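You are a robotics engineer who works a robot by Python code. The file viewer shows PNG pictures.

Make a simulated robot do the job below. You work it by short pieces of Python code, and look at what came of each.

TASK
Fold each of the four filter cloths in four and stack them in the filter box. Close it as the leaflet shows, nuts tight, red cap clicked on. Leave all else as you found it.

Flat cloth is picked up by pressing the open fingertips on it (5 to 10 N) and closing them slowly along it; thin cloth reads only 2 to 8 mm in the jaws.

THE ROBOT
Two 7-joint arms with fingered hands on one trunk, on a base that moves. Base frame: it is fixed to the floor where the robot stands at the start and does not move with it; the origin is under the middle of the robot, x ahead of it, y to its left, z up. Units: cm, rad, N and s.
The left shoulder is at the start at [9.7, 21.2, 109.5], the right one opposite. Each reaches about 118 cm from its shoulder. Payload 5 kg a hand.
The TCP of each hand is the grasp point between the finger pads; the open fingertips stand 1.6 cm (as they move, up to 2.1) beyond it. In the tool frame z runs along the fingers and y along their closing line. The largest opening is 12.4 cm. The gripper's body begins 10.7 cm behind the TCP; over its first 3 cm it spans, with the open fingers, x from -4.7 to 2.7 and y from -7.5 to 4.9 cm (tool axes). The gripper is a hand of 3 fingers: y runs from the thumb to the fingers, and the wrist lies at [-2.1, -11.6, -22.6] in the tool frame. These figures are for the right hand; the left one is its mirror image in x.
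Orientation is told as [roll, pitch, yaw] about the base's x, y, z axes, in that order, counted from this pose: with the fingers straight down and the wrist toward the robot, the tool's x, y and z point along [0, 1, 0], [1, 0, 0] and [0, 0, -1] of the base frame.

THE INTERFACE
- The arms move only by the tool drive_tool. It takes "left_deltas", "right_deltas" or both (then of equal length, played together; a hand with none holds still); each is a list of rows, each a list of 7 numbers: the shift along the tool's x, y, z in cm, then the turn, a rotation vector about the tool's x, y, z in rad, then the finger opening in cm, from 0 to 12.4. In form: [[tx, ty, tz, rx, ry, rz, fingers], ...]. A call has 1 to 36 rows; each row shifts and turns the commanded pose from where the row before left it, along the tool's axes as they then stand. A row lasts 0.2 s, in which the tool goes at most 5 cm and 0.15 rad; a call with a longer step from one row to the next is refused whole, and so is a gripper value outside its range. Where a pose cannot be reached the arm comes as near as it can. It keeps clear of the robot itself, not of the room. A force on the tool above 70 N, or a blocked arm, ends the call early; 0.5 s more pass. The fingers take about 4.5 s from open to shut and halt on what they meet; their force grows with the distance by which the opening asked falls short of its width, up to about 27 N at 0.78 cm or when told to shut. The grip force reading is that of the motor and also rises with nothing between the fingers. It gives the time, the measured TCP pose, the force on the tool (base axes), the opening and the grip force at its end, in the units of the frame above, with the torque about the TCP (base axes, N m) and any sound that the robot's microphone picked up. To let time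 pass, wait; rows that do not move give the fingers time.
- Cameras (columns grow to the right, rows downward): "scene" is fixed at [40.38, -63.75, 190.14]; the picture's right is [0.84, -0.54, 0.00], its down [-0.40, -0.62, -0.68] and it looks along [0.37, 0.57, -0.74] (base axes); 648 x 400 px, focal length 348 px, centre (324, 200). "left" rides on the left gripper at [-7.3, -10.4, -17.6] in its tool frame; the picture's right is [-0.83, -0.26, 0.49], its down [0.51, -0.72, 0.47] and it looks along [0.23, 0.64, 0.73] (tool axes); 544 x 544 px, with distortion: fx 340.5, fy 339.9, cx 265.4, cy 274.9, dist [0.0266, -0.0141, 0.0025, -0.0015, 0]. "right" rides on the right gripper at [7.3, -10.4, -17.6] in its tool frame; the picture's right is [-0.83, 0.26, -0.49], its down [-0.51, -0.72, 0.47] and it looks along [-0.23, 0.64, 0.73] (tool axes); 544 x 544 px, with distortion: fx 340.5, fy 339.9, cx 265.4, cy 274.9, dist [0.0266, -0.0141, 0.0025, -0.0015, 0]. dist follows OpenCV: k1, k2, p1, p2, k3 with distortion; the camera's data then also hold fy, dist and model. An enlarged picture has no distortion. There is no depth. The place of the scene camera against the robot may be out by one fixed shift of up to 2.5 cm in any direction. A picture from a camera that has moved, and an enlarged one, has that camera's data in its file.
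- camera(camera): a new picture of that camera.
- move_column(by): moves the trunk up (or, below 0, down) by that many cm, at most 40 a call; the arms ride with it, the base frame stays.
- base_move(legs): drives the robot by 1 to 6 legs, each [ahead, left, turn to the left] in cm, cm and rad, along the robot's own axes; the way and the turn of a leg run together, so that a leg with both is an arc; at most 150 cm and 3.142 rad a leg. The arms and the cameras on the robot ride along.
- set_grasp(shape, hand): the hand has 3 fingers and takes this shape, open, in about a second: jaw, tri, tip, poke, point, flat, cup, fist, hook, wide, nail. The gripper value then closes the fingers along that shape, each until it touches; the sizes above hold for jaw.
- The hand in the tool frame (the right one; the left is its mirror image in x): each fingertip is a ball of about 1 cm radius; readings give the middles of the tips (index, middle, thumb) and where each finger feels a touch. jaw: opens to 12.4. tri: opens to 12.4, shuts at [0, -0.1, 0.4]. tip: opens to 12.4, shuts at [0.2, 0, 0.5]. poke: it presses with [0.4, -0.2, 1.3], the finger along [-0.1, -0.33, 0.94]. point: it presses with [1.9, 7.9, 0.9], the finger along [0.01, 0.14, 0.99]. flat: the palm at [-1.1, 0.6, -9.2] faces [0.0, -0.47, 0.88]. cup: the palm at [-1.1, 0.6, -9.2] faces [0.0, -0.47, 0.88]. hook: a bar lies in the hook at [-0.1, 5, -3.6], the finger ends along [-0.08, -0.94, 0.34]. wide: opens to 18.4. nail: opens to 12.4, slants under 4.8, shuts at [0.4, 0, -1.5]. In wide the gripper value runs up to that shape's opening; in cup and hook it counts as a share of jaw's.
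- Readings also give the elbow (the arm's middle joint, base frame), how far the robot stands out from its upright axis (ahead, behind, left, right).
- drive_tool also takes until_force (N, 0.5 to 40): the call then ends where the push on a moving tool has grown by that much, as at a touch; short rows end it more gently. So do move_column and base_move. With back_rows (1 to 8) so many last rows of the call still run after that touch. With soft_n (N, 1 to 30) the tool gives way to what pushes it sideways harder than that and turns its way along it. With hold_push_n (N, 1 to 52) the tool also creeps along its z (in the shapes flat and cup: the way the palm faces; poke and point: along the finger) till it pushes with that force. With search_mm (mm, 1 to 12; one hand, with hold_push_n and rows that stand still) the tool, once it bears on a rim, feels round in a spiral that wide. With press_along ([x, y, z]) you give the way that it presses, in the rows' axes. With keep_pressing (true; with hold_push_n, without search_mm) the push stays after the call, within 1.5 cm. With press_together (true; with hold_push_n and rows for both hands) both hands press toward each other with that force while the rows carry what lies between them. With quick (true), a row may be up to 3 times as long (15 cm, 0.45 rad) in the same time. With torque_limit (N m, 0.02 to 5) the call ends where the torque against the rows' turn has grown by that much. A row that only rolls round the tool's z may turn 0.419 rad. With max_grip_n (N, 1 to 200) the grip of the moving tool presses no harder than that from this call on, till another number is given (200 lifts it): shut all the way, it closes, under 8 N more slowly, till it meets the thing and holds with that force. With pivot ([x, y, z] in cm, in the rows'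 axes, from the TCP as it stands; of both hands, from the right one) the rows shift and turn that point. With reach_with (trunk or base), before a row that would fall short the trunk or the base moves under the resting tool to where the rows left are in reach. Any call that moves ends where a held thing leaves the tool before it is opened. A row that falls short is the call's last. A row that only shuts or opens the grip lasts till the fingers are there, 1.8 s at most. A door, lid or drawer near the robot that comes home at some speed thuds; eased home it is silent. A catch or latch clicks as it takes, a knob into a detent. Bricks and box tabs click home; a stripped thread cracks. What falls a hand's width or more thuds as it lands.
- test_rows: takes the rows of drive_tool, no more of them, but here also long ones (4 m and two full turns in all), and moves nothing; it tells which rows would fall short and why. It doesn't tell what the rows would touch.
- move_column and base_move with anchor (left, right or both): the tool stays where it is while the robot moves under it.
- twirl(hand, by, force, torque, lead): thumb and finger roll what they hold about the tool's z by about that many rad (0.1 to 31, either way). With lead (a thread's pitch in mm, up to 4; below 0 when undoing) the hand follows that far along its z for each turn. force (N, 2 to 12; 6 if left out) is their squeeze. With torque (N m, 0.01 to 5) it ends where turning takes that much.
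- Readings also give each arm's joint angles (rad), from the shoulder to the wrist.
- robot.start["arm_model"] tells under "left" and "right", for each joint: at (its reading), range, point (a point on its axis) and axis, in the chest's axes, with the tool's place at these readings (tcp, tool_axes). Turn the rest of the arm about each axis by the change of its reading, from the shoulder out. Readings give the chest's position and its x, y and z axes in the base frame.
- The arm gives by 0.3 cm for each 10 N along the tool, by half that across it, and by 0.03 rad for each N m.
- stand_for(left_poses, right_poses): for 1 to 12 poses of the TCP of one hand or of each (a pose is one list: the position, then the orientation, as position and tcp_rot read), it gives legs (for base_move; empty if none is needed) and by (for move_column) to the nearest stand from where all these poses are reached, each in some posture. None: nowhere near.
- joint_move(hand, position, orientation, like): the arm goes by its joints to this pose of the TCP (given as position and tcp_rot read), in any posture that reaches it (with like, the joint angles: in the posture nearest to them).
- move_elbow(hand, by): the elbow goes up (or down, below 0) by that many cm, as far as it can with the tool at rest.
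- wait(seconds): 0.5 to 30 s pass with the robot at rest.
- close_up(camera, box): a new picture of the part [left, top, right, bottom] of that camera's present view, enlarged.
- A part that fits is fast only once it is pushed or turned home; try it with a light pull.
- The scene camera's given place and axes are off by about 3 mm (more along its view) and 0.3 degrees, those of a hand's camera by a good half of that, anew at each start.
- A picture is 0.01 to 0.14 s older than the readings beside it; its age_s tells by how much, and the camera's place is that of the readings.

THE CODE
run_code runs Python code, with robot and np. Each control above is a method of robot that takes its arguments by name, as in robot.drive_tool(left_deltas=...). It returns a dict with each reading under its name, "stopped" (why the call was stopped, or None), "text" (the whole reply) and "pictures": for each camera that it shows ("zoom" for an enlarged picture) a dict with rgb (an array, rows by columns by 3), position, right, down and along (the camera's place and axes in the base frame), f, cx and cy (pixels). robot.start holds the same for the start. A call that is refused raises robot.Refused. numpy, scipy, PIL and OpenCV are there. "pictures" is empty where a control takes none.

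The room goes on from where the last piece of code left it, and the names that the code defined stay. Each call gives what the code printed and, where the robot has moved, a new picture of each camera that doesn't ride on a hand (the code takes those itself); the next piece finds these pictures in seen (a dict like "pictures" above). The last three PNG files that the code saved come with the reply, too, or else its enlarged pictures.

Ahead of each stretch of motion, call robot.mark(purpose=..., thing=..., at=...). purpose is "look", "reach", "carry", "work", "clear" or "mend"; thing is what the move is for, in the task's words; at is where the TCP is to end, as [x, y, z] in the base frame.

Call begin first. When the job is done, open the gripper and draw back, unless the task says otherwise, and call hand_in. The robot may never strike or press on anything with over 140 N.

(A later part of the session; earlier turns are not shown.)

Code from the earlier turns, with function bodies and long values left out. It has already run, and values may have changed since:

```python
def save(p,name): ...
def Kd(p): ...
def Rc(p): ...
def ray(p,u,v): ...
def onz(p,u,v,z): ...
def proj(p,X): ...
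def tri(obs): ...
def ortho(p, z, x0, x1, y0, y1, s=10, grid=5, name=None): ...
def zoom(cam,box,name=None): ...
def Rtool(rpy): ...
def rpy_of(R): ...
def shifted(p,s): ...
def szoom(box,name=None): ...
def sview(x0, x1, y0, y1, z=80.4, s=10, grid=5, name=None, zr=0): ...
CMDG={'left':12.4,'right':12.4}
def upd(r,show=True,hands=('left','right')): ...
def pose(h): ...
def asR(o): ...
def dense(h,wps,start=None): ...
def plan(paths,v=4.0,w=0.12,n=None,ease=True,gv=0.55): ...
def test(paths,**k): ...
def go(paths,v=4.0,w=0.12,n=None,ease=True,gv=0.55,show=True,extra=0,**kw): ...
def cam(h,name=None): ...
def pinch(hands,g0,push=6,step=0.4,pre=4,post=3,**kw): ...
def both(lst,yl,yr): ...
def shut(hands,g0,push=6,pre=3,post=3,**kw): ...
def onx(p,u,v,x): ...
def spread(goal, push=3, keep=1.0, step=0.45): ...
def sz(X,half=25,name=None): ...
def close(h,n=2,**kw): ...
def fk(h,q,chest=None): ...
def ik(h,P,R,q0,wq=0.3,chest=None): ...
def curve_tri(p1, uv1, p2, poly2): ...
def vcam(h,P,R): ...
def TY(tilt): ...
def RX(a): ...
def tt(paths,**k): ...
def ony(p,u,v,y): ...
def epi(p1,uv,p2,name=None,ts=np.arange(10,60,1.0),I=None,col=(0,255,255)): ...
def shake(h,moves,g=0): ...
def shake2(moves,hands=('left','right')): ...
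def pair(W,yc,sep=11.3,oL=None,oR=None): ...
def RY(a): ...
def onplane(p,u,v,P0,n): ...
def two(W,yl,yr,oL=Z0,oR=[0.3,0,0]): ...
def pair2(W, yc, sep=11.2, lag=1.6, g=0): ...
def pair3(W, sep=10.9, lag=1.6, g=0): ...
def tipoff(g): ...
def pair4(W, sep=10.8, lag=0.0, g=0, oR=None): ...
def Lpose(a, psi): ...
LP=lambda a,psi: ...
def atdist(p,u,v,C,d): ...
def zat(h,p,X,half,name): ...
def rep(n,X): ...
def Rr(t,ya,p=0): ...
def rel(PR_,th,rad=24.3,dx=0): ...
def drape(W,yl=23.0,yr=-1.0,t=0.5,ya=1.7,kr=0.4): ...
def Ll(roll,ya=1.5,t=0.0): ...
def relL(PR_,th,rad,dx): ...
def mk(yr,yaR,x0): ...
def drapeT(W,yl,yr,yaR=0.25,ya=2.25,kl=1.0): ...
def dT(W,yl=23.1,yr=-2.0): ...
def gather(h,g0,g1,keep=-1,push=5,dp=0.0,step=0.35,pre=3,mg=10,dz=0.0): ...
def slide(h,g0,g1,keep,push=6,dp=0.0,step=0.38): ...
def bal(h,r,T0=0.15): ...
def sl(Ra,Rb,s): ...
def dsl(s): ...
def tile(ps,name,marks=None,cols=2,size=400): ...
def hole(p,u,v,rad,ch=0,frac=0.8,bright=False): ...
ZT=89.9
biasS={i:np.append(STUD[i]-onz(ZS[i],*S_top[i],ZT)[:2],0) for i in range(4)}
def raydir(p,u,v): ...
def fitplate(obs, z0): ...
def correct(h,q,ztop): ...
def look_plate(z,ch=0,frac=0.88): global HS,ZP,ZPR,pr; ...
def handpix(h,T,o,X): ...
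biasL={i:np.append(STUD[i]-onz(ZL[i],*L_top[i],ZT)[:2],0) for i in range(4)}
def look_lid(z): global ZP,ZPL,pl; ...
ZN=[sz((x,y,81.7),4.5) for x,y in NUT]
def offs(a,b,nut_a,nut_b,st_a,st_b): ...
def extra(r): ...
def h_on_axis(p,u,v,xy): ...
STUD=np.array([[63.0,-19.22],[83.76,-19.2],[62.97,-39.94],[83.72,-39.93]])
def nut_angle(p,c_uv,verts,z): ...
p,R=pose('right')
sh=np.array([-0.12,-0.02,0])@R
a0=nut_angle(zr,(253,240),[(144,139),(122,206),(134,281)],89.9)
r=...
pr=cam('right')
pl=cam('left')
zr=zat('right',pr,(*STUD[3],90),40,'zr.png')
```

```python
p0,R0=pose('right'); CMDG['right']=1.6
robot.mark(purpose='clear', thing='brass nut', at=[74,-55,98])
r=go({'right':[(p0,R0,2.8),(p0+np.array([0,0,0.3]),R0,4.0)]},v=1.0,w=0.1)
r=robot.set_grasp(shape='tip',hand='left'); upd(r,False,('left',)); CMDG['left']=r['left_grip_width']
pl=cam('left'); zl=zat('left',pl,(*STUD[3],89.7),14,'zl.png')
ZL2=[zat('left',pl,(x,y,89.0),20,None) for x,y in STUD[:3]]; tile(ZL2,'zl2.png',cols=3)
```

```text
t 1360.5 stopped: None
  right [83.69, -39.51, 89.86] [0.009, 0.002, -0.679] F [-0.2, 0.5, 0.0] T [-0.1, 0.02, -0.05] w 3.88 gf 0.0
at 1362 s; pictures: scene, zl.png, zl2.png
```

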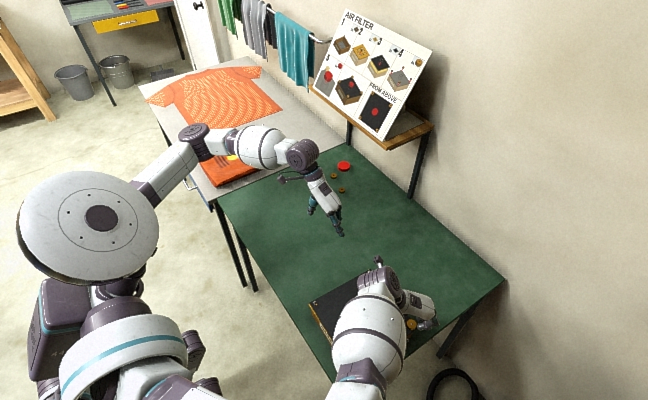

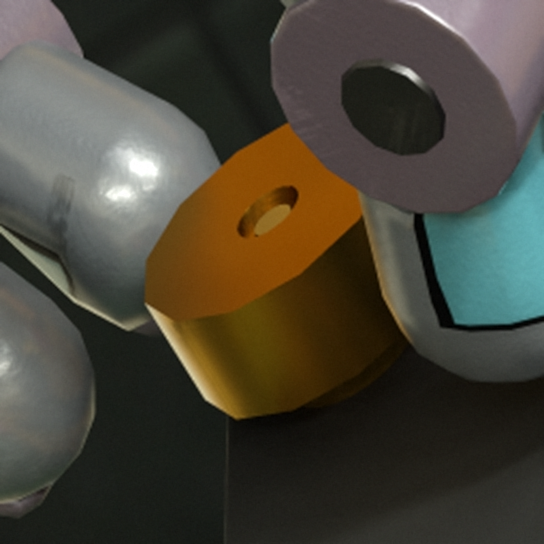

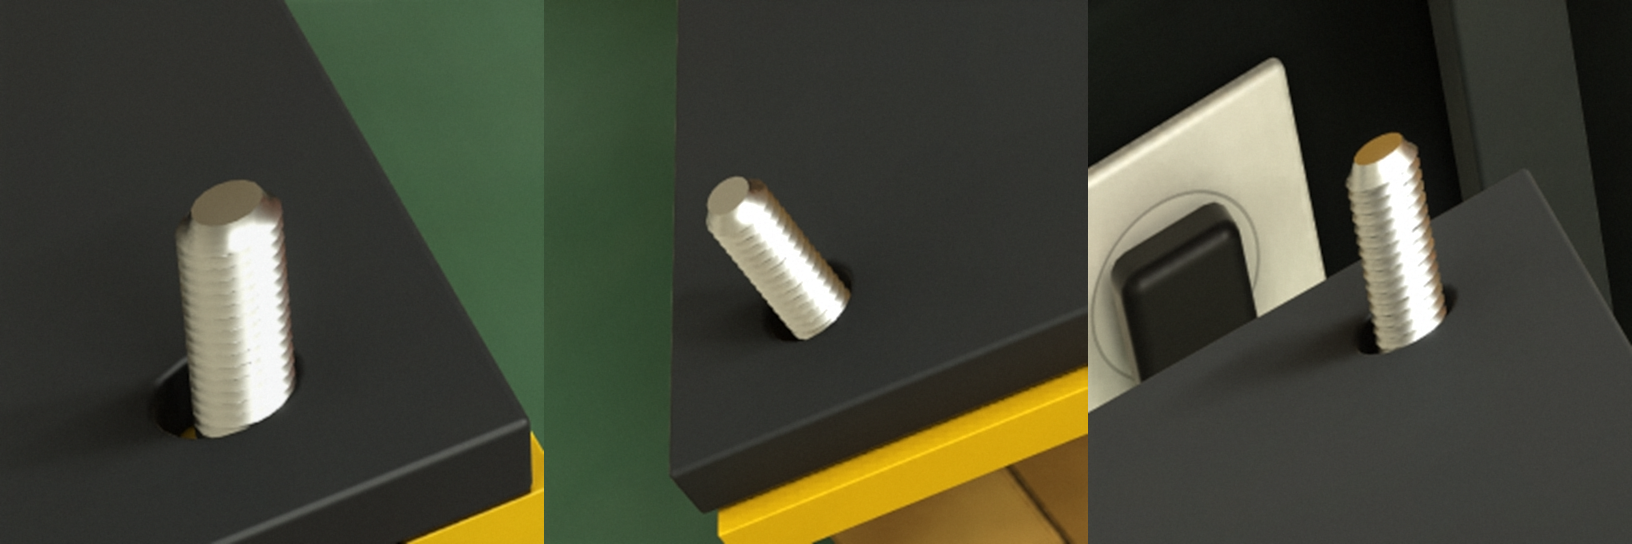

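```python
newL=[(225,202),(185,193),(291,149)]
Pn=np.array([onz(ZL2[i],*newL[i],ZT)[:2]+biasL[i][:2] for i in range(3)]+[onz(zl,272,220,ZT)[:2]+biasL[3][:2]])
print(Pn-STUD); STUD=Pn.copy(); SC=STUD.mean(0); print(STUD)
NUT1=onz(ZN[1],362,217,81.9); NUT2=onz(ZN[2],368,229,81.9); print(NUT1,NUT2)
zs=sz((94,28,81.7),7,'s.png')
p0,R0=pose('right')
oP=[0,0,-0.4]
robot.mark(purpose='reach', thing='brass nut', at=[94,28,81.8])
P={'right':[(p0+np.array([0,0,3.5]),R0,4.2),((80,-46,97),[0,0,0.2],4.2),((73,-54,98),[0,0,0.8],4.2)],
   'left':[((82,4,95.5),[0,0,-1.2],10),((88,17,92),[0,0,-0.75],7),((93.2,27,87.5),oP,4.6)]}
if tt(P): r=go(P,v=2.6,w=0.13)
pl=cam('left','l.png')
zl=zat('left',pl,(94,28,81.7),50,'zl.png')
```

```text
[[ 0.227 -0.035]
 [ 0.202 -0.606]
 [-0.343 -0.032]
 [-0.321 -0.611]]
[[ 63.227 -19.255]
 [ 83.962 -19.806]
 [ 62.627 -39.972]
 [ 83.399 -40.541]]
[102.345  22.021  81.9  ] [104.386  31.342  81.9  ]
17 every row is in reach
t 1368.4 stopped: None
  right [73.01, -53.92, 98.24] [0.001, 0.004, 0.794] F [0.0, 0.0, -0.4] T [0.0, 0.03, -0.02] w 4.03 gf 0.0
  left [93.17, 27.05, 87.5] [-0.005, 0.0, -0.398] F [0.9, 0.0, 0.0] T [0.0, 0.14, -0.04] w 4.45 gf 0.0
at 1368 s; pictures: scene, s.png, l.png, zl.png
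```

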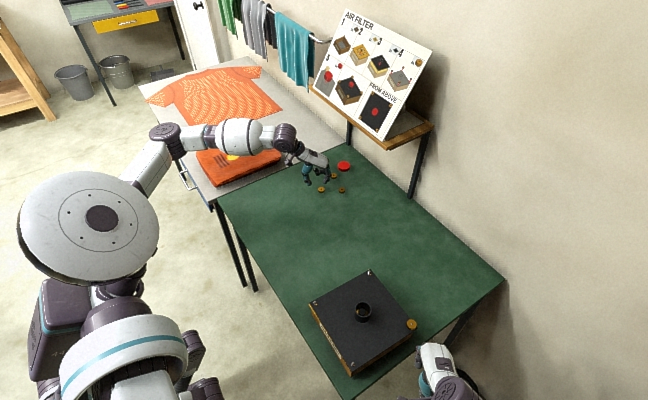

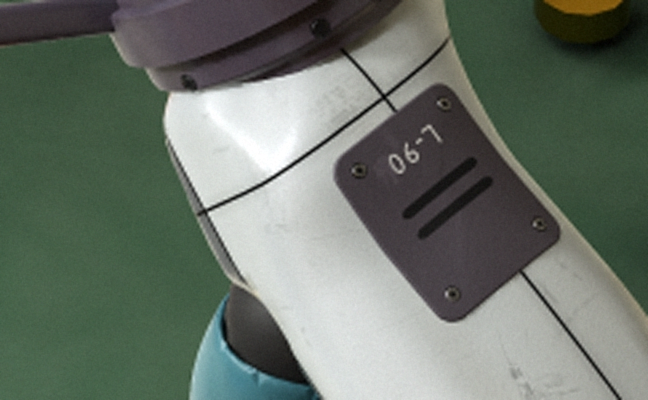

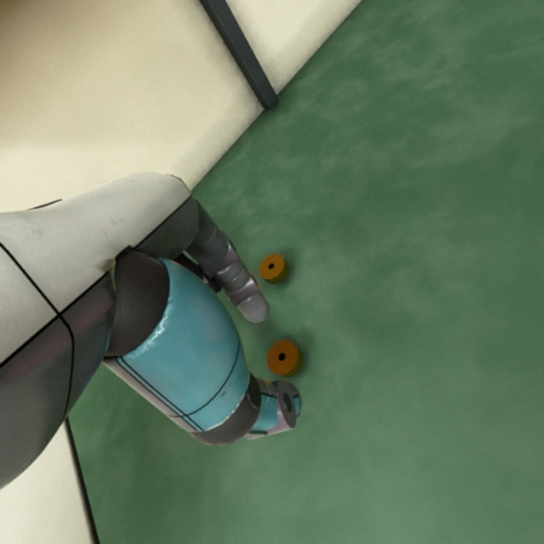

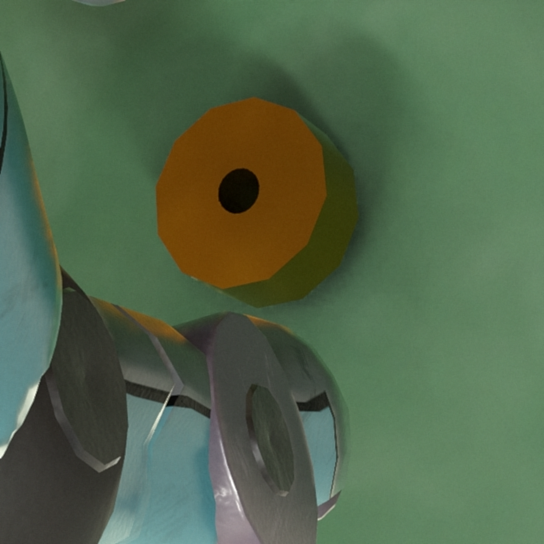

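```python
V=[(254,97),(296,111),(322,146),(326,196),(308,244),(270,279),(225,288),(182,271),(158,234),(156,185),(174,141),(211,108)]
for z in (81.7,81.9,82.1):
    c=onz(zl,239,191,z); print(z,c,np.mean([np.linalg.norm(onz(zl,u,v,z)-c) for u,v in V]))
print('angle',nut_angle(zl,(239,191),V,81.9))
zs=sz((94.7,27,81.7),5,'zs.png')
pr=cam('right')
ZS=[sz((x,y,88.8),4.5) for x,y in STUD]; tile(ZS,'s.png')
ZR=[zat('right',pr,(x,y,88.8),22,None) for x,y in STUD[:3]]; tile(ZR,'zr.png',cols=3)
```

```text
81.7 [95.34  27.535 81.7  ] 1.4139747134624259
81.9 [95.216 27.509 81.9  ] 1.401925504144468
82.1 [95.093 27.484 82.1  ] 1.38987629482651
angle 0.12953769778927035
at 1368 s; pictures: zs.png, s.png, zr.png
```

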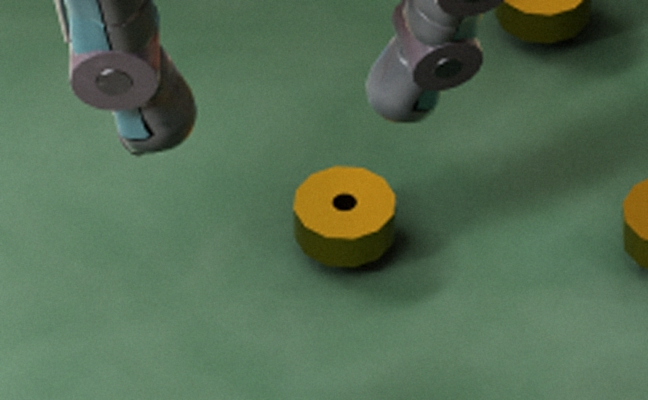

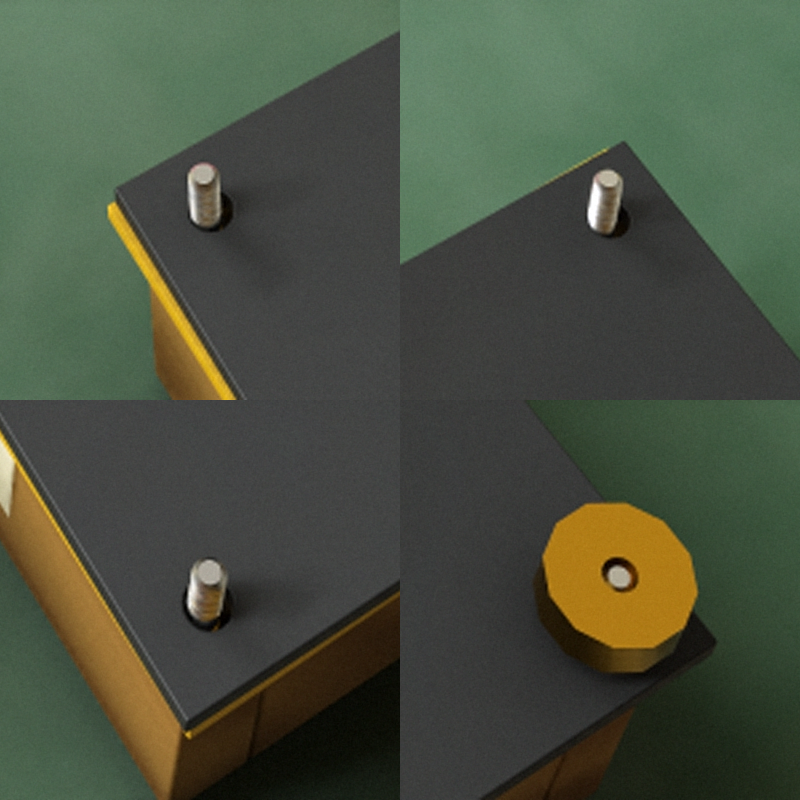

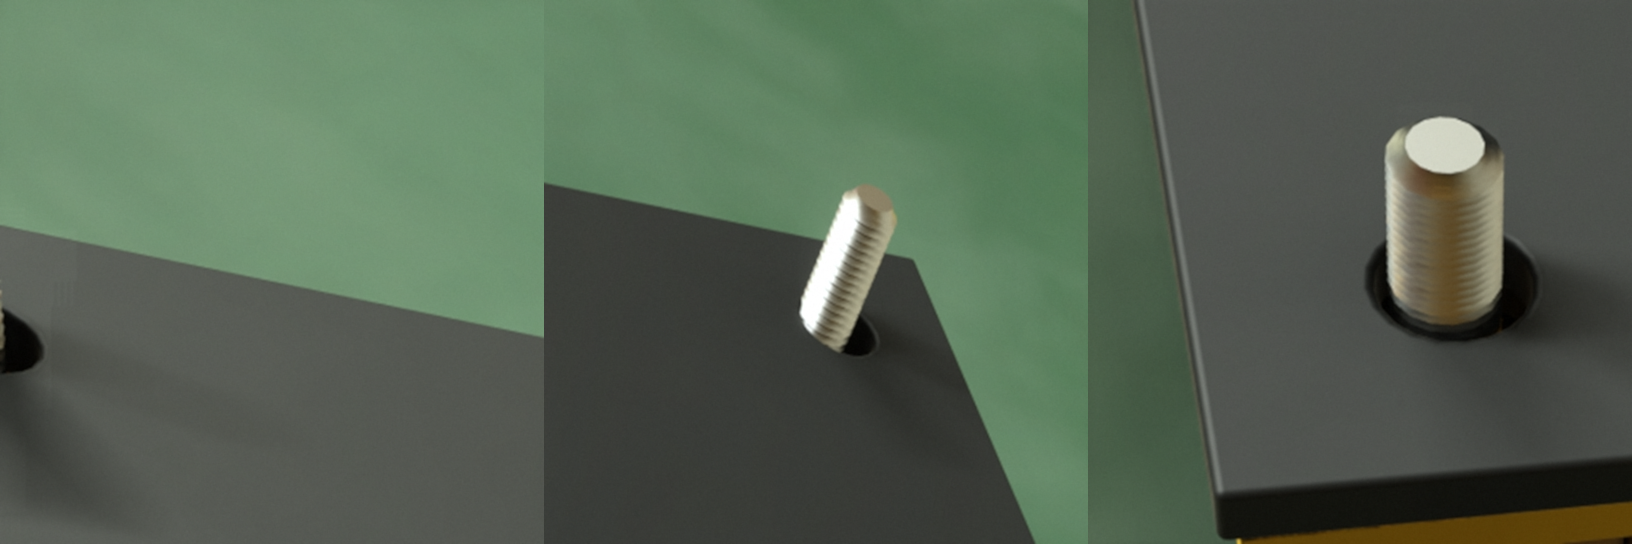

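```python
S_top=[(204+124,174),(208+124,178),(210+124,172),(219+124,177)]
STUD=np.array([onz(ZS[i],*S_top[i],ZT)[:2]+biasS[i][:2] for i in range(4)]); SC=STUD.mean(0); print(STUD)
R_top2={1:(330,199),2:(357,145)}
oP=[0,0,-0.65]; RP=Rtool(oP)
def nut_centre(p,u,v,rad=30):
    cx,cy,rr=hole(p,u,v,rad,frac=0.55); return cx,cy,rr
TN=np.array([95.2,27.5,0])+0.1*RP[:,0]+0.1*RP[:,1]
P={'left':[(TN+np.array([-0.2,0,85.5]),oP,4.2),(TN+np.array([0,0,83.9]),oP,3.9)]}
if tt(P): r=go(P,v=1.3,w=0.1,extra=1)
print(r['left_fingertips'])
pl=cam('left'); zl=zat('left',pl,(95.2,27.5,81.9),60,'zl.png')
hc=nut_centre(zl,272,272,24); p,R=pose('left'); c=onz(zl,hc[0],hc[1],81.9); print(hc,c,(c-p)@R)
```

```text
[[ 63.222 -19.234]
 [ 83.975 -19.753]
 [ 62.652 -39.941]
 [ 83.366 -40.486]]
5 every row is in reach
t 1370.0 stopped: None
  left [95.38, 27.5, 83.92] [0.005, 0.0, -0.651] F [1.5, -0.2, -0.4] T [0.01, 0.22, -0.08] w 3.84 gf 0.1
[[-0.03, 2.82, 0.46], [1.32, -0.45, -5.67], [0.17, -2.93, 0.41]]
(np.float64(272.62417582417584), np.float64(277.71794871794873), np.float64(20.844495547766904)) [95.212 27.51  81.9  ] [-0.104 -0.14   2.02 ]
at 1370 s; pictures: scene, zl.png
```

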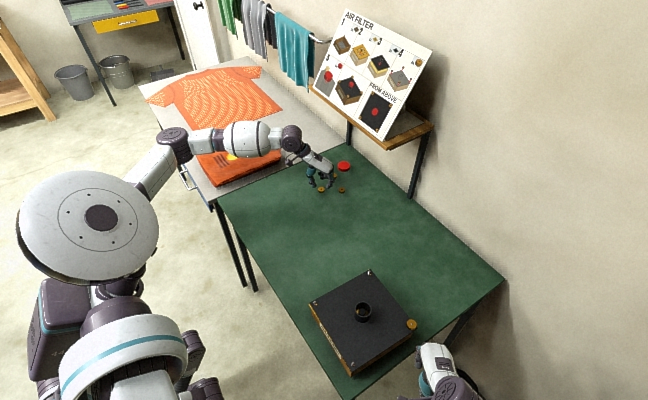

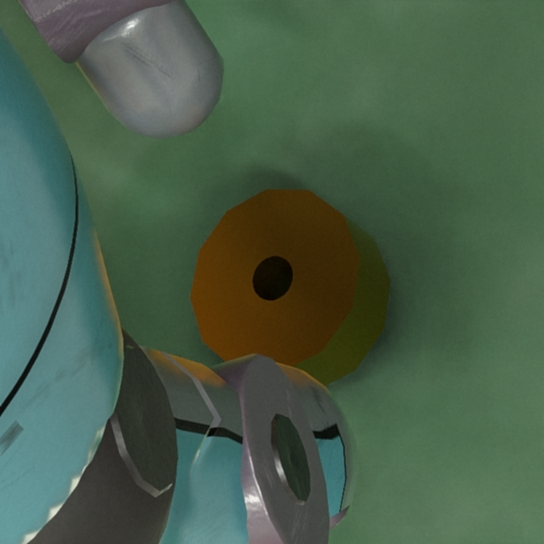

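```python
print(proj(zl,p+R@np.array([-0.1,2.82,0.46])))
T=p+R@np.array([-0.07,-0.07,0]); T[2]=81.72
r=go({'left':[(T,oP,3.4)]},v=0.6,w=0.1,ease=False,until_force=3)
r=close('left',2,max_grip_n=8); CMDG['left']=0
pl=cam('left'); zl=zat('left',pl,(95.2,27.5,81.9),60,'zl.png')
hc=nut_centre(zl,272,272,26); p,R=pose('left'); c=onz(zl,hc[0],hc[1],81.9); print(hc,c,(c-p)@R)
```

```text
[[167.817  76.212]]
t 1371.8 stopped: None
  left [95.25, 27.57, 81.75] [0.005, -0.002, -0.649] F [1.3, 0.1, 1.4] T [-0.03, 0.13, -0.06] w 3.34 gf 0.1
   | left_touch: [[-0.47, 2.93, 1.72], -, -]
t 1373.5 stopped: None
  left [95.27, 27.52, 81.73] [0.005, -0.002, -0.649] F [2.2, -0.7, 2.6] T [-0.01, 0.18, -0.06] w 2.36 gf 8.0
   | left_mean force: [1.86, -0.27, 2.18]
   | left_touch: [[-0.22, 1.82, 0.81], -, [-0.21, -1.29, 0.48]]
   | right_mean force: [-0.05, 0.35, -0.06]
   tips [[-0.23, 2.15, 0.51], [1.35, -0.51, -6.65], [-0.04, -1.85, 0.35]]
(np.float64(271.23353699932113), np.float64(268.612355736592), np.float64(21.65341687468109)) [95.323 27.446 81.9  ] [-0.026  0.087 -0.17 ]
at 1374 s; pictures: scene, zl.png
```

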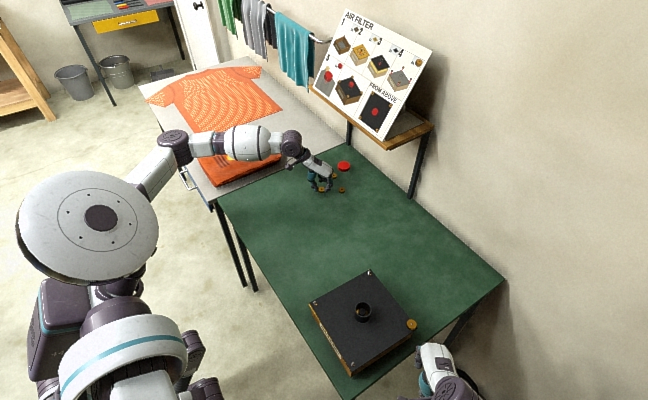

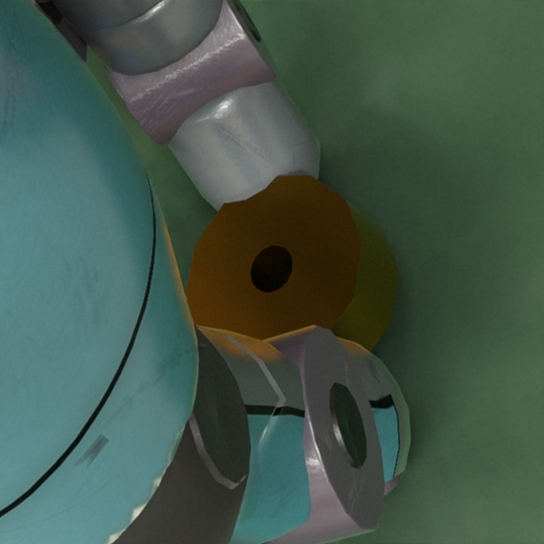

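```python
def carry_nut(i,o,via):
    R=Rtool(o); p,R0=pose('left')
    T=np.array([*STUD[i],0])+np.array([0.1,0.05,0])-R@np.array([-0.05,0.0,0])
    robot.mark(purpose='carry', thing='brass nut', at=[T[0],T[1],90.1])
    P={'left':[(p+np.array([0,0,2.0]),R0,0)]+[(v,o,0) for v in via]+[(T+np.array([0.3,1.0,95.0]),o,0),(T+np.array([0,0,93.6]),o,0)]}
    if tt(P): return go(P,v=3.2,w=0.12,extra=2)
def look_nut(i):
    global pl,pr,zl,zr,zs
    pl=cam('left'); zl=zat('left',pl,(*STUD[i],92),60,'zl.png')
    zs=sz((*STUD[i],91.5),5,'s.png')
    if i>0:
        pr=cam('right'); zr=zat('right',pr,(*STUD[i],91.7),36 if i==1 else 50,'zr.png')
r=carry_nut(0,oP,[(92,22,88),(78,2,94.5)])
look_nut(0)
```

```text
17 every row is in reach
t 1378.3 stopped: None
  left [63.32, -19.06, 93.79] [-0.003, 0.003, -0.651] F [1.0, -0.1, -1.0] T [-0.01, 0.15, -0.06] w 2.28 gf 8.0
   | left_mean force: [1.44, -0.28, -1.26]
   | left_touch: [[-0.13, 1.51, 0.42], -, [-0.13, -1.11, 0.41]]
   | right_mean force: [-0.12, 0.29, 0.07]
at 1378 s; pictures: scene, zl.png, s.png
```

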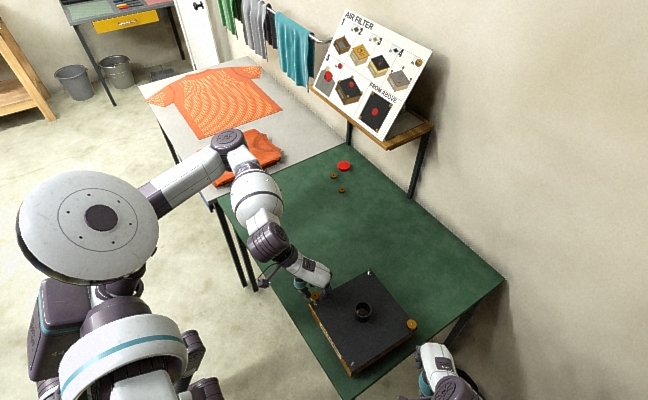

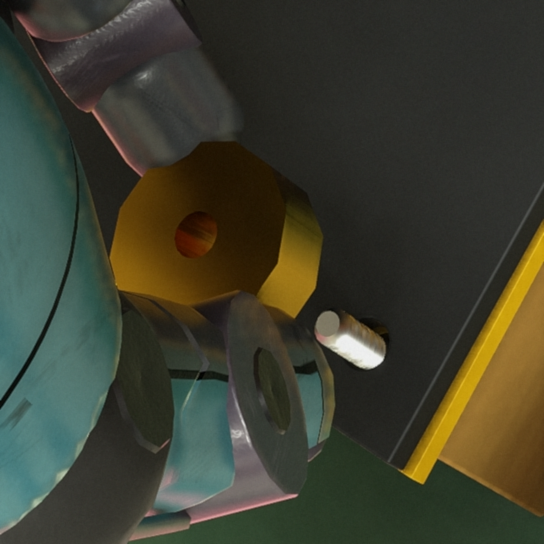

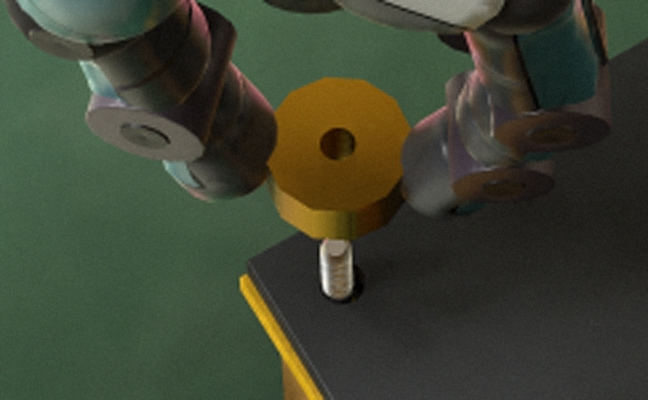

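```python
def set_nut(S,N,o):
    p,R=pose('left'); d=N-S
    T=p-np.array([d[0],d[1],d[2]-1.62-0.3])
    r=go({'left':[(T,o,0)]},v=0.7,w=0.02,show=False)
    robot.mark(purpose='work', thing='brass nut', at=[T[0],T[1],89.8])
    r=robot.drive_tool(left_deltas=[[0,0,0.15,0,0,0,0]]*12,until_force=2.5); upd(r,True,('left',))
    return T,r
S,N=offs(zl,zs,(196,234),(337,144),(327,323),(336,247))
p,R=pose('left'); print('nut in tool',(N-p)@R)
if np.abs((N-S)[:2]).max()<0.6 and 3.6<(N-S)[2]<4.7:
    T,r=set_nut(S,N,oP); print('sank',T[2]-r['left_position'][2]-0.3)
    look_nut(0)
```

```text
stud [ 63.327 -19.107  89.698] [0.04, 0.04] nut [ 63.416 -19.15   93.81 ] res [0.001, 0.001] nut-stud [ 0.089 -0.043  4.112]
nut in tool [-0.014  0.131 -0.02 ]
t 1382.3 stopped: stopped in row 11 (left hand): the force on the tool changed by as much as was asked; the commanded pose now lies on the row's line, as far along as the tool got
  left [63.26, -19.04, 90.26] [-0.005, 0.003, -0.651] F [1.5, 0.0, 0.0] T [-0.07, 0.16, -0.08] w 2.28 gf 8.1
   | left_touch: [[-0.04, 1.45, 0.47], -, [-0.09, -1.01, 0.47]]
sank 1.0375154342724755
at 1382 s; pictures: scene, zl.png, s.png
```

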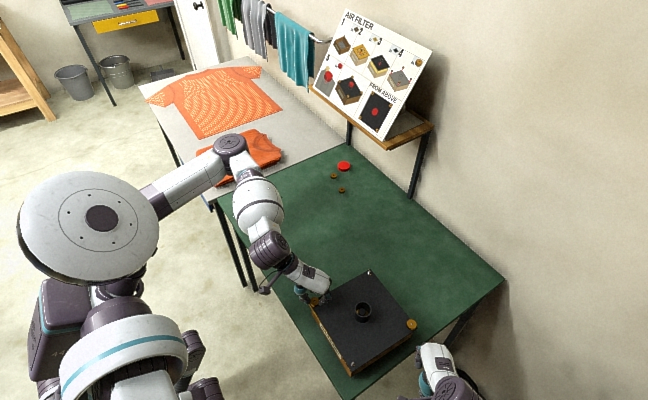

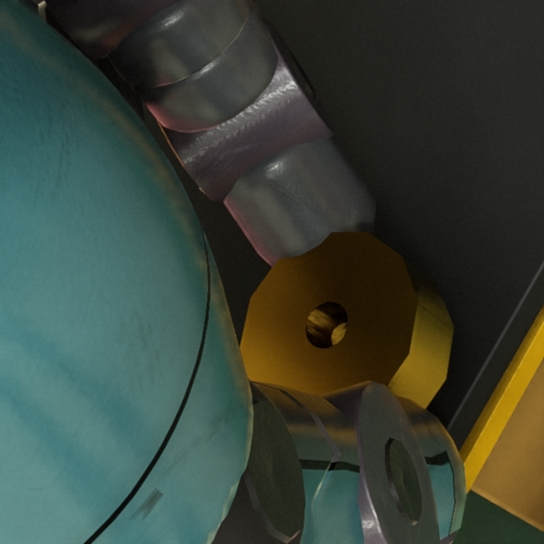

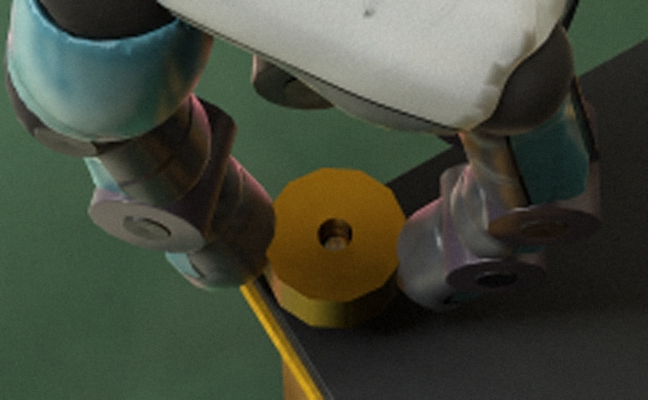

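```python
r=robot.twirl(hand='left',by=31,force=8,lead=0.8); upd(r,True,('left',)); print(extra(r))
pl=cam('left'); zl=zat('left',pl,(*STUD[0],90),60,'zl.png'); zs=sz((*STUD[0],89.8),5,'s.png')
```

```text
t 1441.6 stopped: None
  left [63.2, -19.03, 89.97] [-0.005, 0.003, -0.651] F [1.2, -0.2, -0.3] T [0.03, 0.17, -0.05] w 1.98 gf 0.1
   | fingers rolled: 20.385
['fingers rolled: 20.385', 'strokes: 30']
at 1442 s; pictures: scene, zl.png, s.png
```

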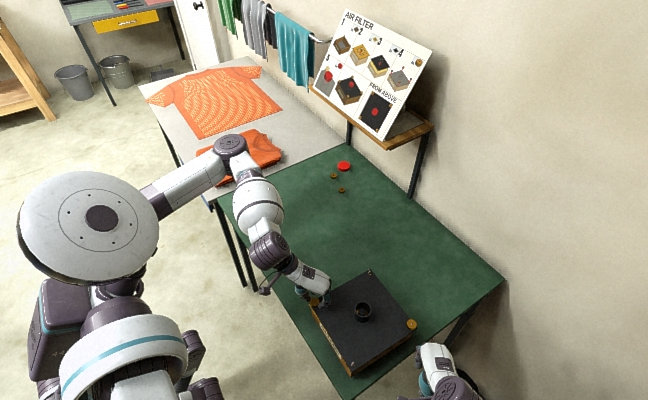

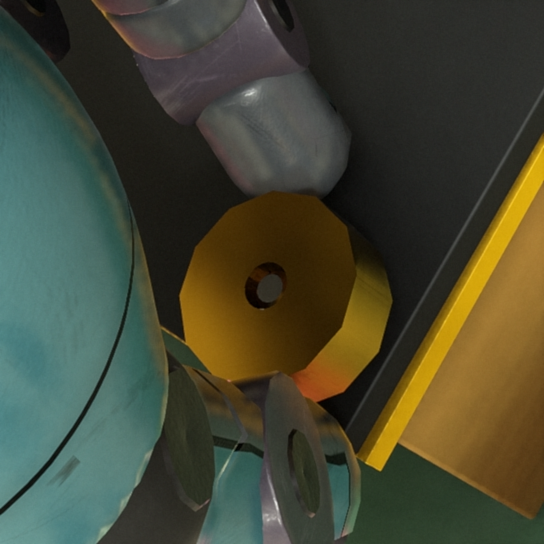

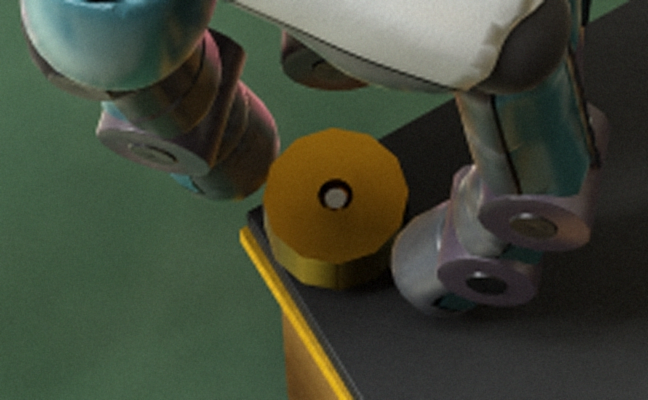

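```python
r=robot.twirl(hand='left',by=6,force=10,lead=0.5); upd(r,True,('left',)); print(extra(r))
pl=cam('left'); zl=zat('left',pl,(*STUD[0],90),40,'zl.png'); zs=sz((*STUD[0],89.8),5,'s.png')
```

```text
t 1467.1 stopped: None
  left [63.25, -18.99, 90.29] [-0.005, 0.003, -0.651] F [0.8, 0.1, -0.2] T [-0.02, 0.12, -0.04] w 3.65 gf 0.0
   | left_mean force: [1.56, -0.87, -0.36]
   | right_mean force: [0.01, 0.46, 0.03]
   | fingers rolled: 5.952
['fingers rolled: 5.952', 'strokes: 11']
at 1467 s; pictures: scene, zl.png, s.png
```

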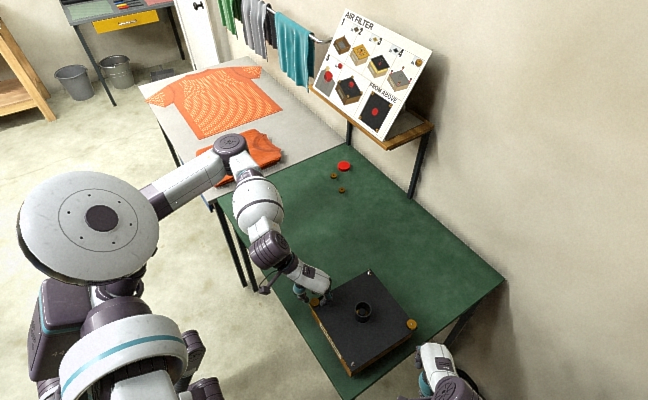

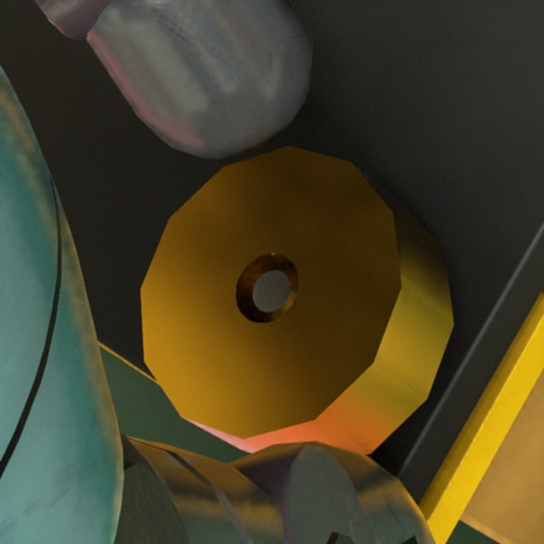

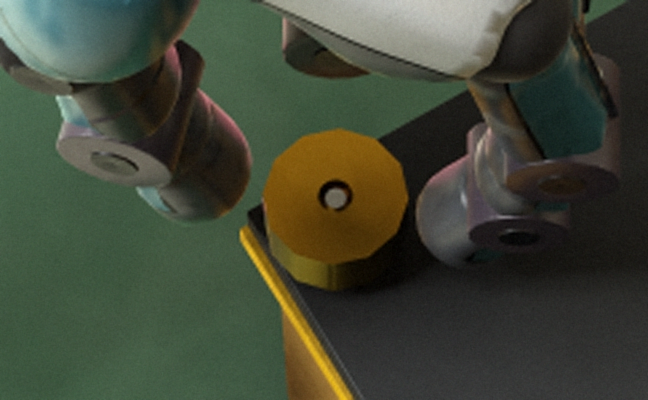

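```python
def fetch_approach(NU,o):
    p,R0=pose('left'); CMDG['left']=3.7
    robot.mark(purpose='reach', thing='brass nut', at=[NU[0],NU[1],81.8])
    P={'left':[(p+np.array([0,0,3.0]),R0,4.0),(p*0.6+np.array([NU[0],NU[1],0])*0.4+np.array([0,0,96-p[2]*0.6]),o,4.2),((NU[0]-6,NU[1]-4,89),o,4.2),((NU[0]-0.8,NU[1]-0.3,85.6),o,4.0)]}
    if tt(P): r=go(P,v=3.4,w=0.12,extra=1)
    global pl,zl
    pl=cam('left'); zl=zat('left',pl,(NU[0],NU[1],81.9),50,'zl.png')
    return r
r=fetch_approach(NUT1,oP)
```

```text
18 every row is in reach
t 1471.8 stopped: None
  left [101.56, 21.81, 85.83] [0.003, -0.007, -0.651] F [1.2, 0.0, -0.2] T [-0.01, 0.17, -0.07] w 4.03 gf 0.1
at 1472 s; pictures: scene, zl.png
```

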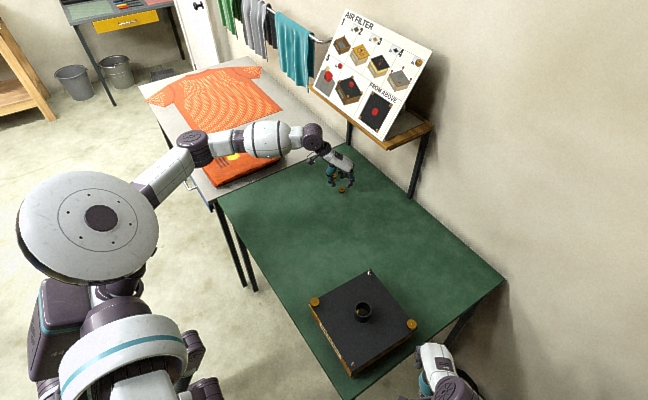

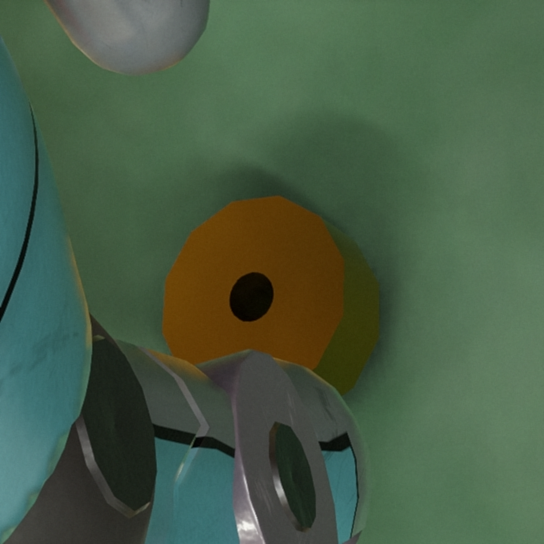

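```python
def pinch_nut(uv,verts,yaw0):
    global pl,zl
    hc=nut_centre(zl,*uv,26); c=onz(zl,hc[0],hc[1],81.95); a=nut_angle(zl,hc[:2],verts,81.95)+np.pi/12
    yaw=a+np.round((yaw0-a)/(np.pi/6))*np.pi/6; o=[0,0,yaw]; R=Rtool(o)
    T=c+0.05*R[:,0]+0.0*R[:,1]; print(hc,c,yaw)
    P={'left':[((T[0],T[1],83.7),o,3.8),((T[0],T[1],81.85),o,3.4)]}
    if not tt(P): return None
    r=go(P,v=1.0,w=0.1)
    r=close('left',2,max_grip_n=8); CMDG['left']=0
    pl=cam('left'); zl=zat('left',pl,c,60,'zl.png')
    return o
o1=pinch_nut((251,296),[(277,196),(319,213),(343,255),(343,307),(164,291),(193,235),(232,201)],-0.65)
```

```text
(np.float64(251.13571428571427), np.float64(296.74583333333334), np.float64(23.12489154112443)) [102.503  22.43   81.95 ] -0.4626114415439353
4 every row is in reach
t 1473.4 stopped: None
  left [102.49, 22.45, 81.77] [-0.002, 0.004, -0.461] F [0.9, -0.1, 0.2] T [0.02, 0.16, -0.03] w 3.38 gf 0.2
t 1474.9 stopped: None
  left [102.49, 22.43, 81.79] [-0.002, 0.004, -0.461] F [1.1, -0.2, 0.0] T [0.03, 0.17, -0.04] w 2.47 gf 8.1
   | left_mean force: [1.1, -0.22, 0.02]
   | left_touch: [[-0.11, 1.44, 0.53], -, [0.13, -1.4, 0.29]]
   | right_mean force: [0.28, 0.41, -0.07]
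   tips [[-0.16, 2.1, 0.53], [1.23, -0.52, -6.59], [-0.02, -2.11, 0.26]]
at 1475 s; pictures: scene, zl.png
```

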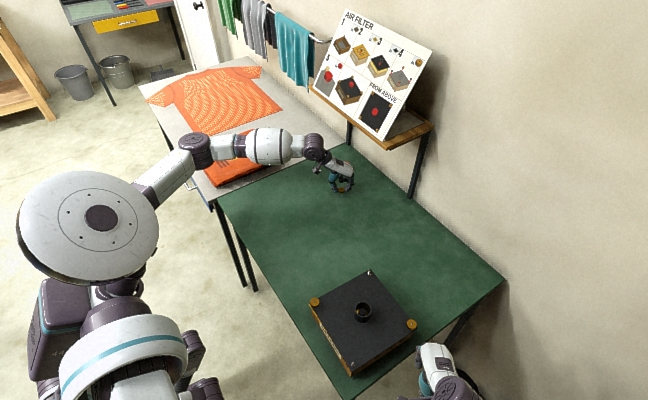

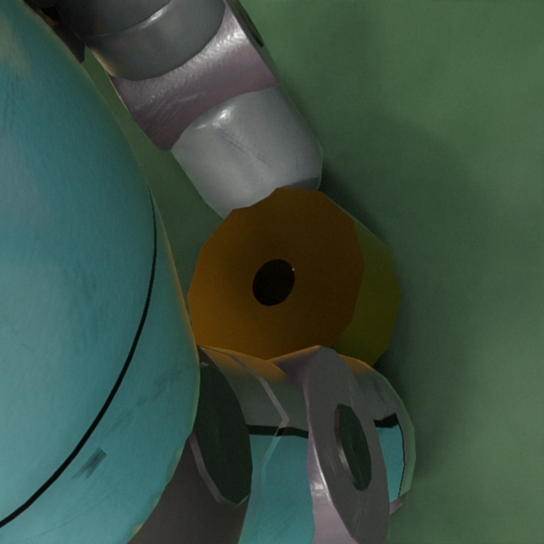

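```python
r=carry_nut(2,oP,[(97,17,88),(74,-10,96)])
look_nut(2)
```

```text
22 every row is in reach
t 1481.0 stopped: None
  left [62.76, -39.87, 93.43] [0.003, 0.0, -0.651] F [1.0, 0.2, -0.8] T [-0.06, 0.15, -0.07] w 2.47 gf 7.5
   | left_mean force: [1.11, -0.09, -1.02]
   | left_touch: [[-0.13, 1.4, 0.55], -, [0.15, -1.33, 0.31]]
   | right_mean force: [0.14, 0.43, -0.31]
at 1481 s; pictures: scene, zl.png, s.png, zr.png
```

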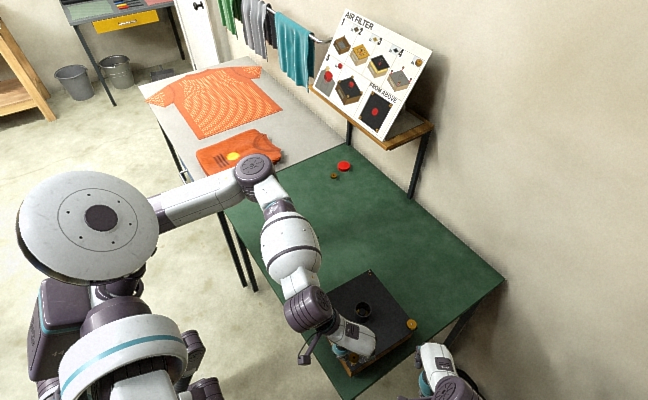

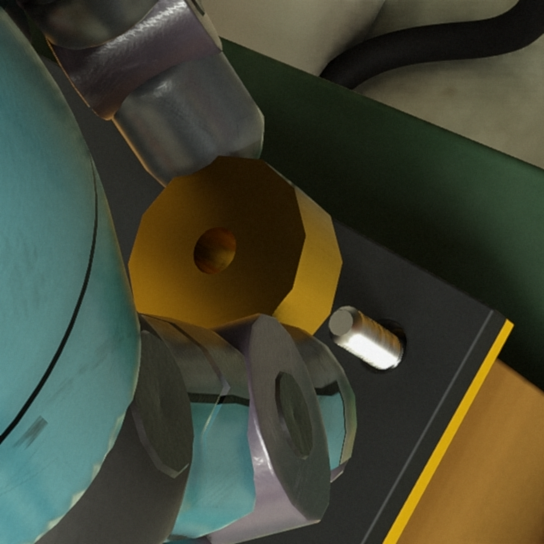

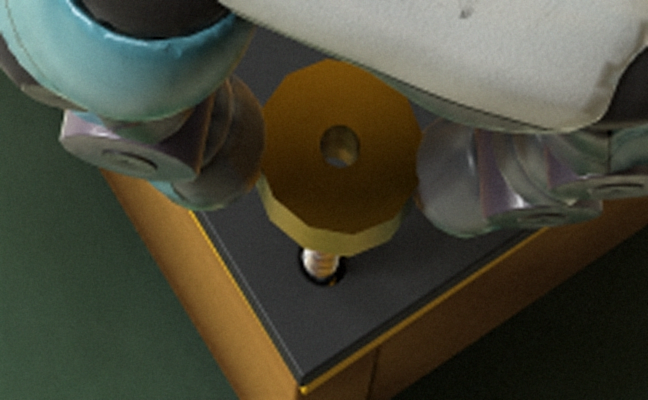

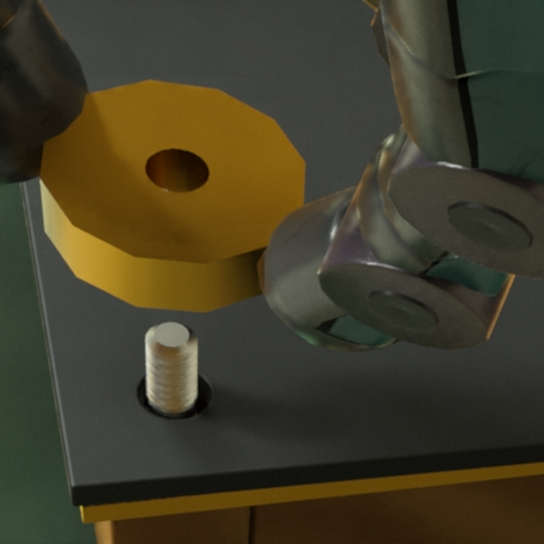

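```python
S,N=offs(zl,zr,(215,250),(177,170),(341,322),(172,334))
p,R=pose('left'); print('nut in tool',(N-p)@R)
st=proj(zs,np.array([*STUD[2],ZT])-biasS[2])[0]
S_,N_=offs(zl,zs,(215,250),(340,146),(341,322),tuple(st))
if np.abs((N-S)[:2]).max()<0.6 and 3.3<(N-S)[2]<4.7:
    T,r=set_nut(S,N,oP); print('sank',T[2]-r['left_position'][2]-0.3)
    look_nut(2)
```

```text
stud [ 62.95  -39.781  89.68 ] [0.22, 0.22] nut [ 63.061 -39.694  93.333] res [0.027, 0.027] nut-stud [0.111 0.087 3.653]
nut in tool [0.322 0.133 0.098]
stud [ 62.699 -39.869  89.784] [0.04, 0.04] nut [ 62.77  -39.777  93.485] res [0.013, 0.013] nut-stud [0.071 0.093 3.701]
t 1484.8 stopped: stopped in row 11 (left hand): the force on the tool changed by as much as was asked; the commanded pose now lies on the row's line, as far along as the tool got
  left [62.66, -39.95, 90.3] [0.002, -0.002, -0.651] F [1.8, 0.1, -0.9] T [-0.07, 0.2, -0.11] w 2.43 gf 8.1
   | left_touch: [[-0.14, 1.33, 0.49], -, [0.14, -1.31, 0.29]]
sank 1.096612623331805
at 1485 s; pictures: scene, zl.png, s.png, zr.png
```

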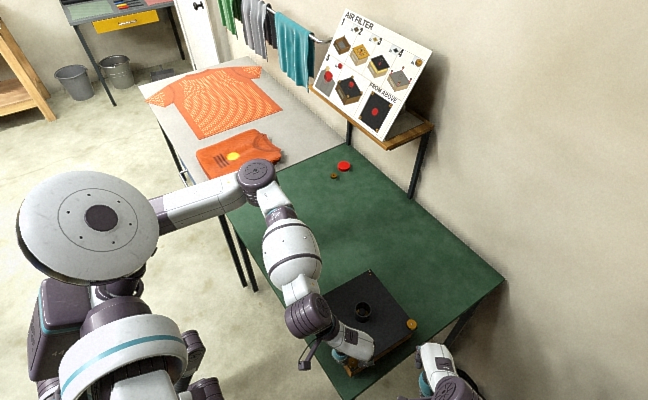

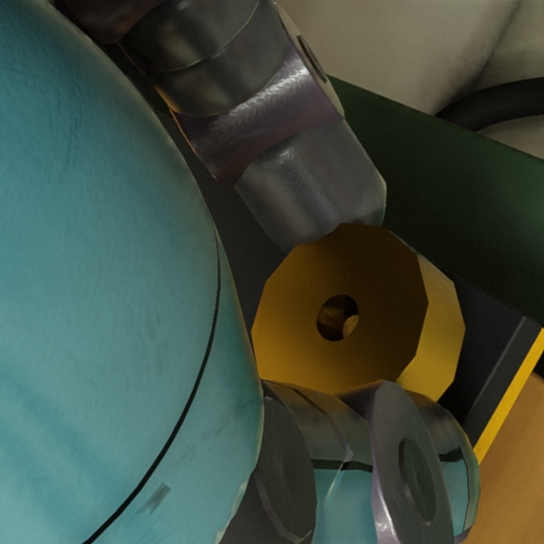

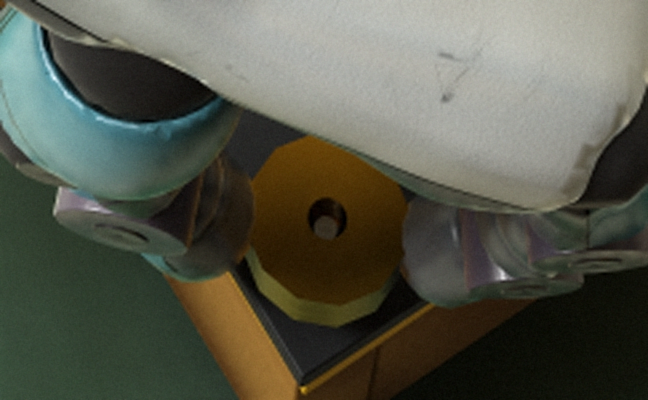

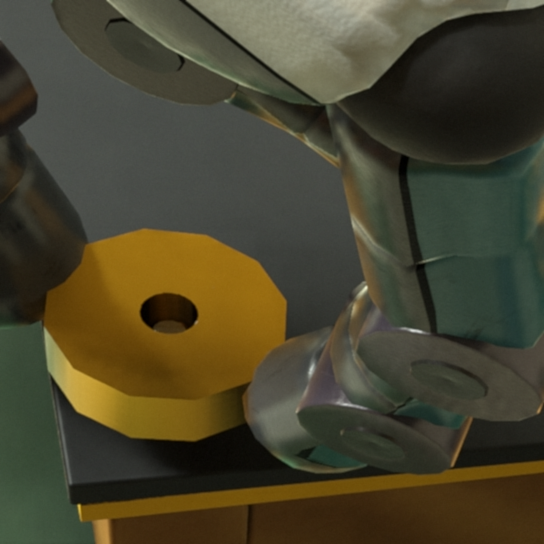

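```python
r=robot.twirl(hand='left',by=20,force=8,lead=0.9); upd(r,True,('left',)); print(extra(r))
if not r['stopped']:
    r=robot.twirl(hand='left',by=3,force=10,lead=0.5); upd(r,True,('left',)); print(extra(r))
pl=cam('left'); zl=zat('left',pl,(*STUD[2],90),40,'zl.png'); pr=cam('right'); zr=zat('right',pr,(*STUD[2],89.5),36,'zr.png')
```

```text
t 1544.1 stopped: None
  left [62.64, -39.89, 90.09] [0.002, -0.002, -0.651] F [0.8, -0.1, 0.1] T [0.03, 0.12, -0.04] w 3.42 gf 0.1
   | fingers rolled: 20.001
['fingers rolled: 20.001', 'strokes: 30']
t 1563.3 stopped: None
  left [62.62, -39.92, 90.31] [0.002, -0.002, -0.651] F [1.3, -0.1, 0.0] T [0.02, 0.2, -0.08] w 3.08 gf 0.0
   | left_mean force: [1.64, -0.64, -0.07]
   | right_mean force: [-0.12, 0.39, -0.19]
   | fingers rolled: 2.967
['fingers rolled: 2.967', 'strokes: 8']
at 1563 s; pictures: scene, zl.png, zr.png
```

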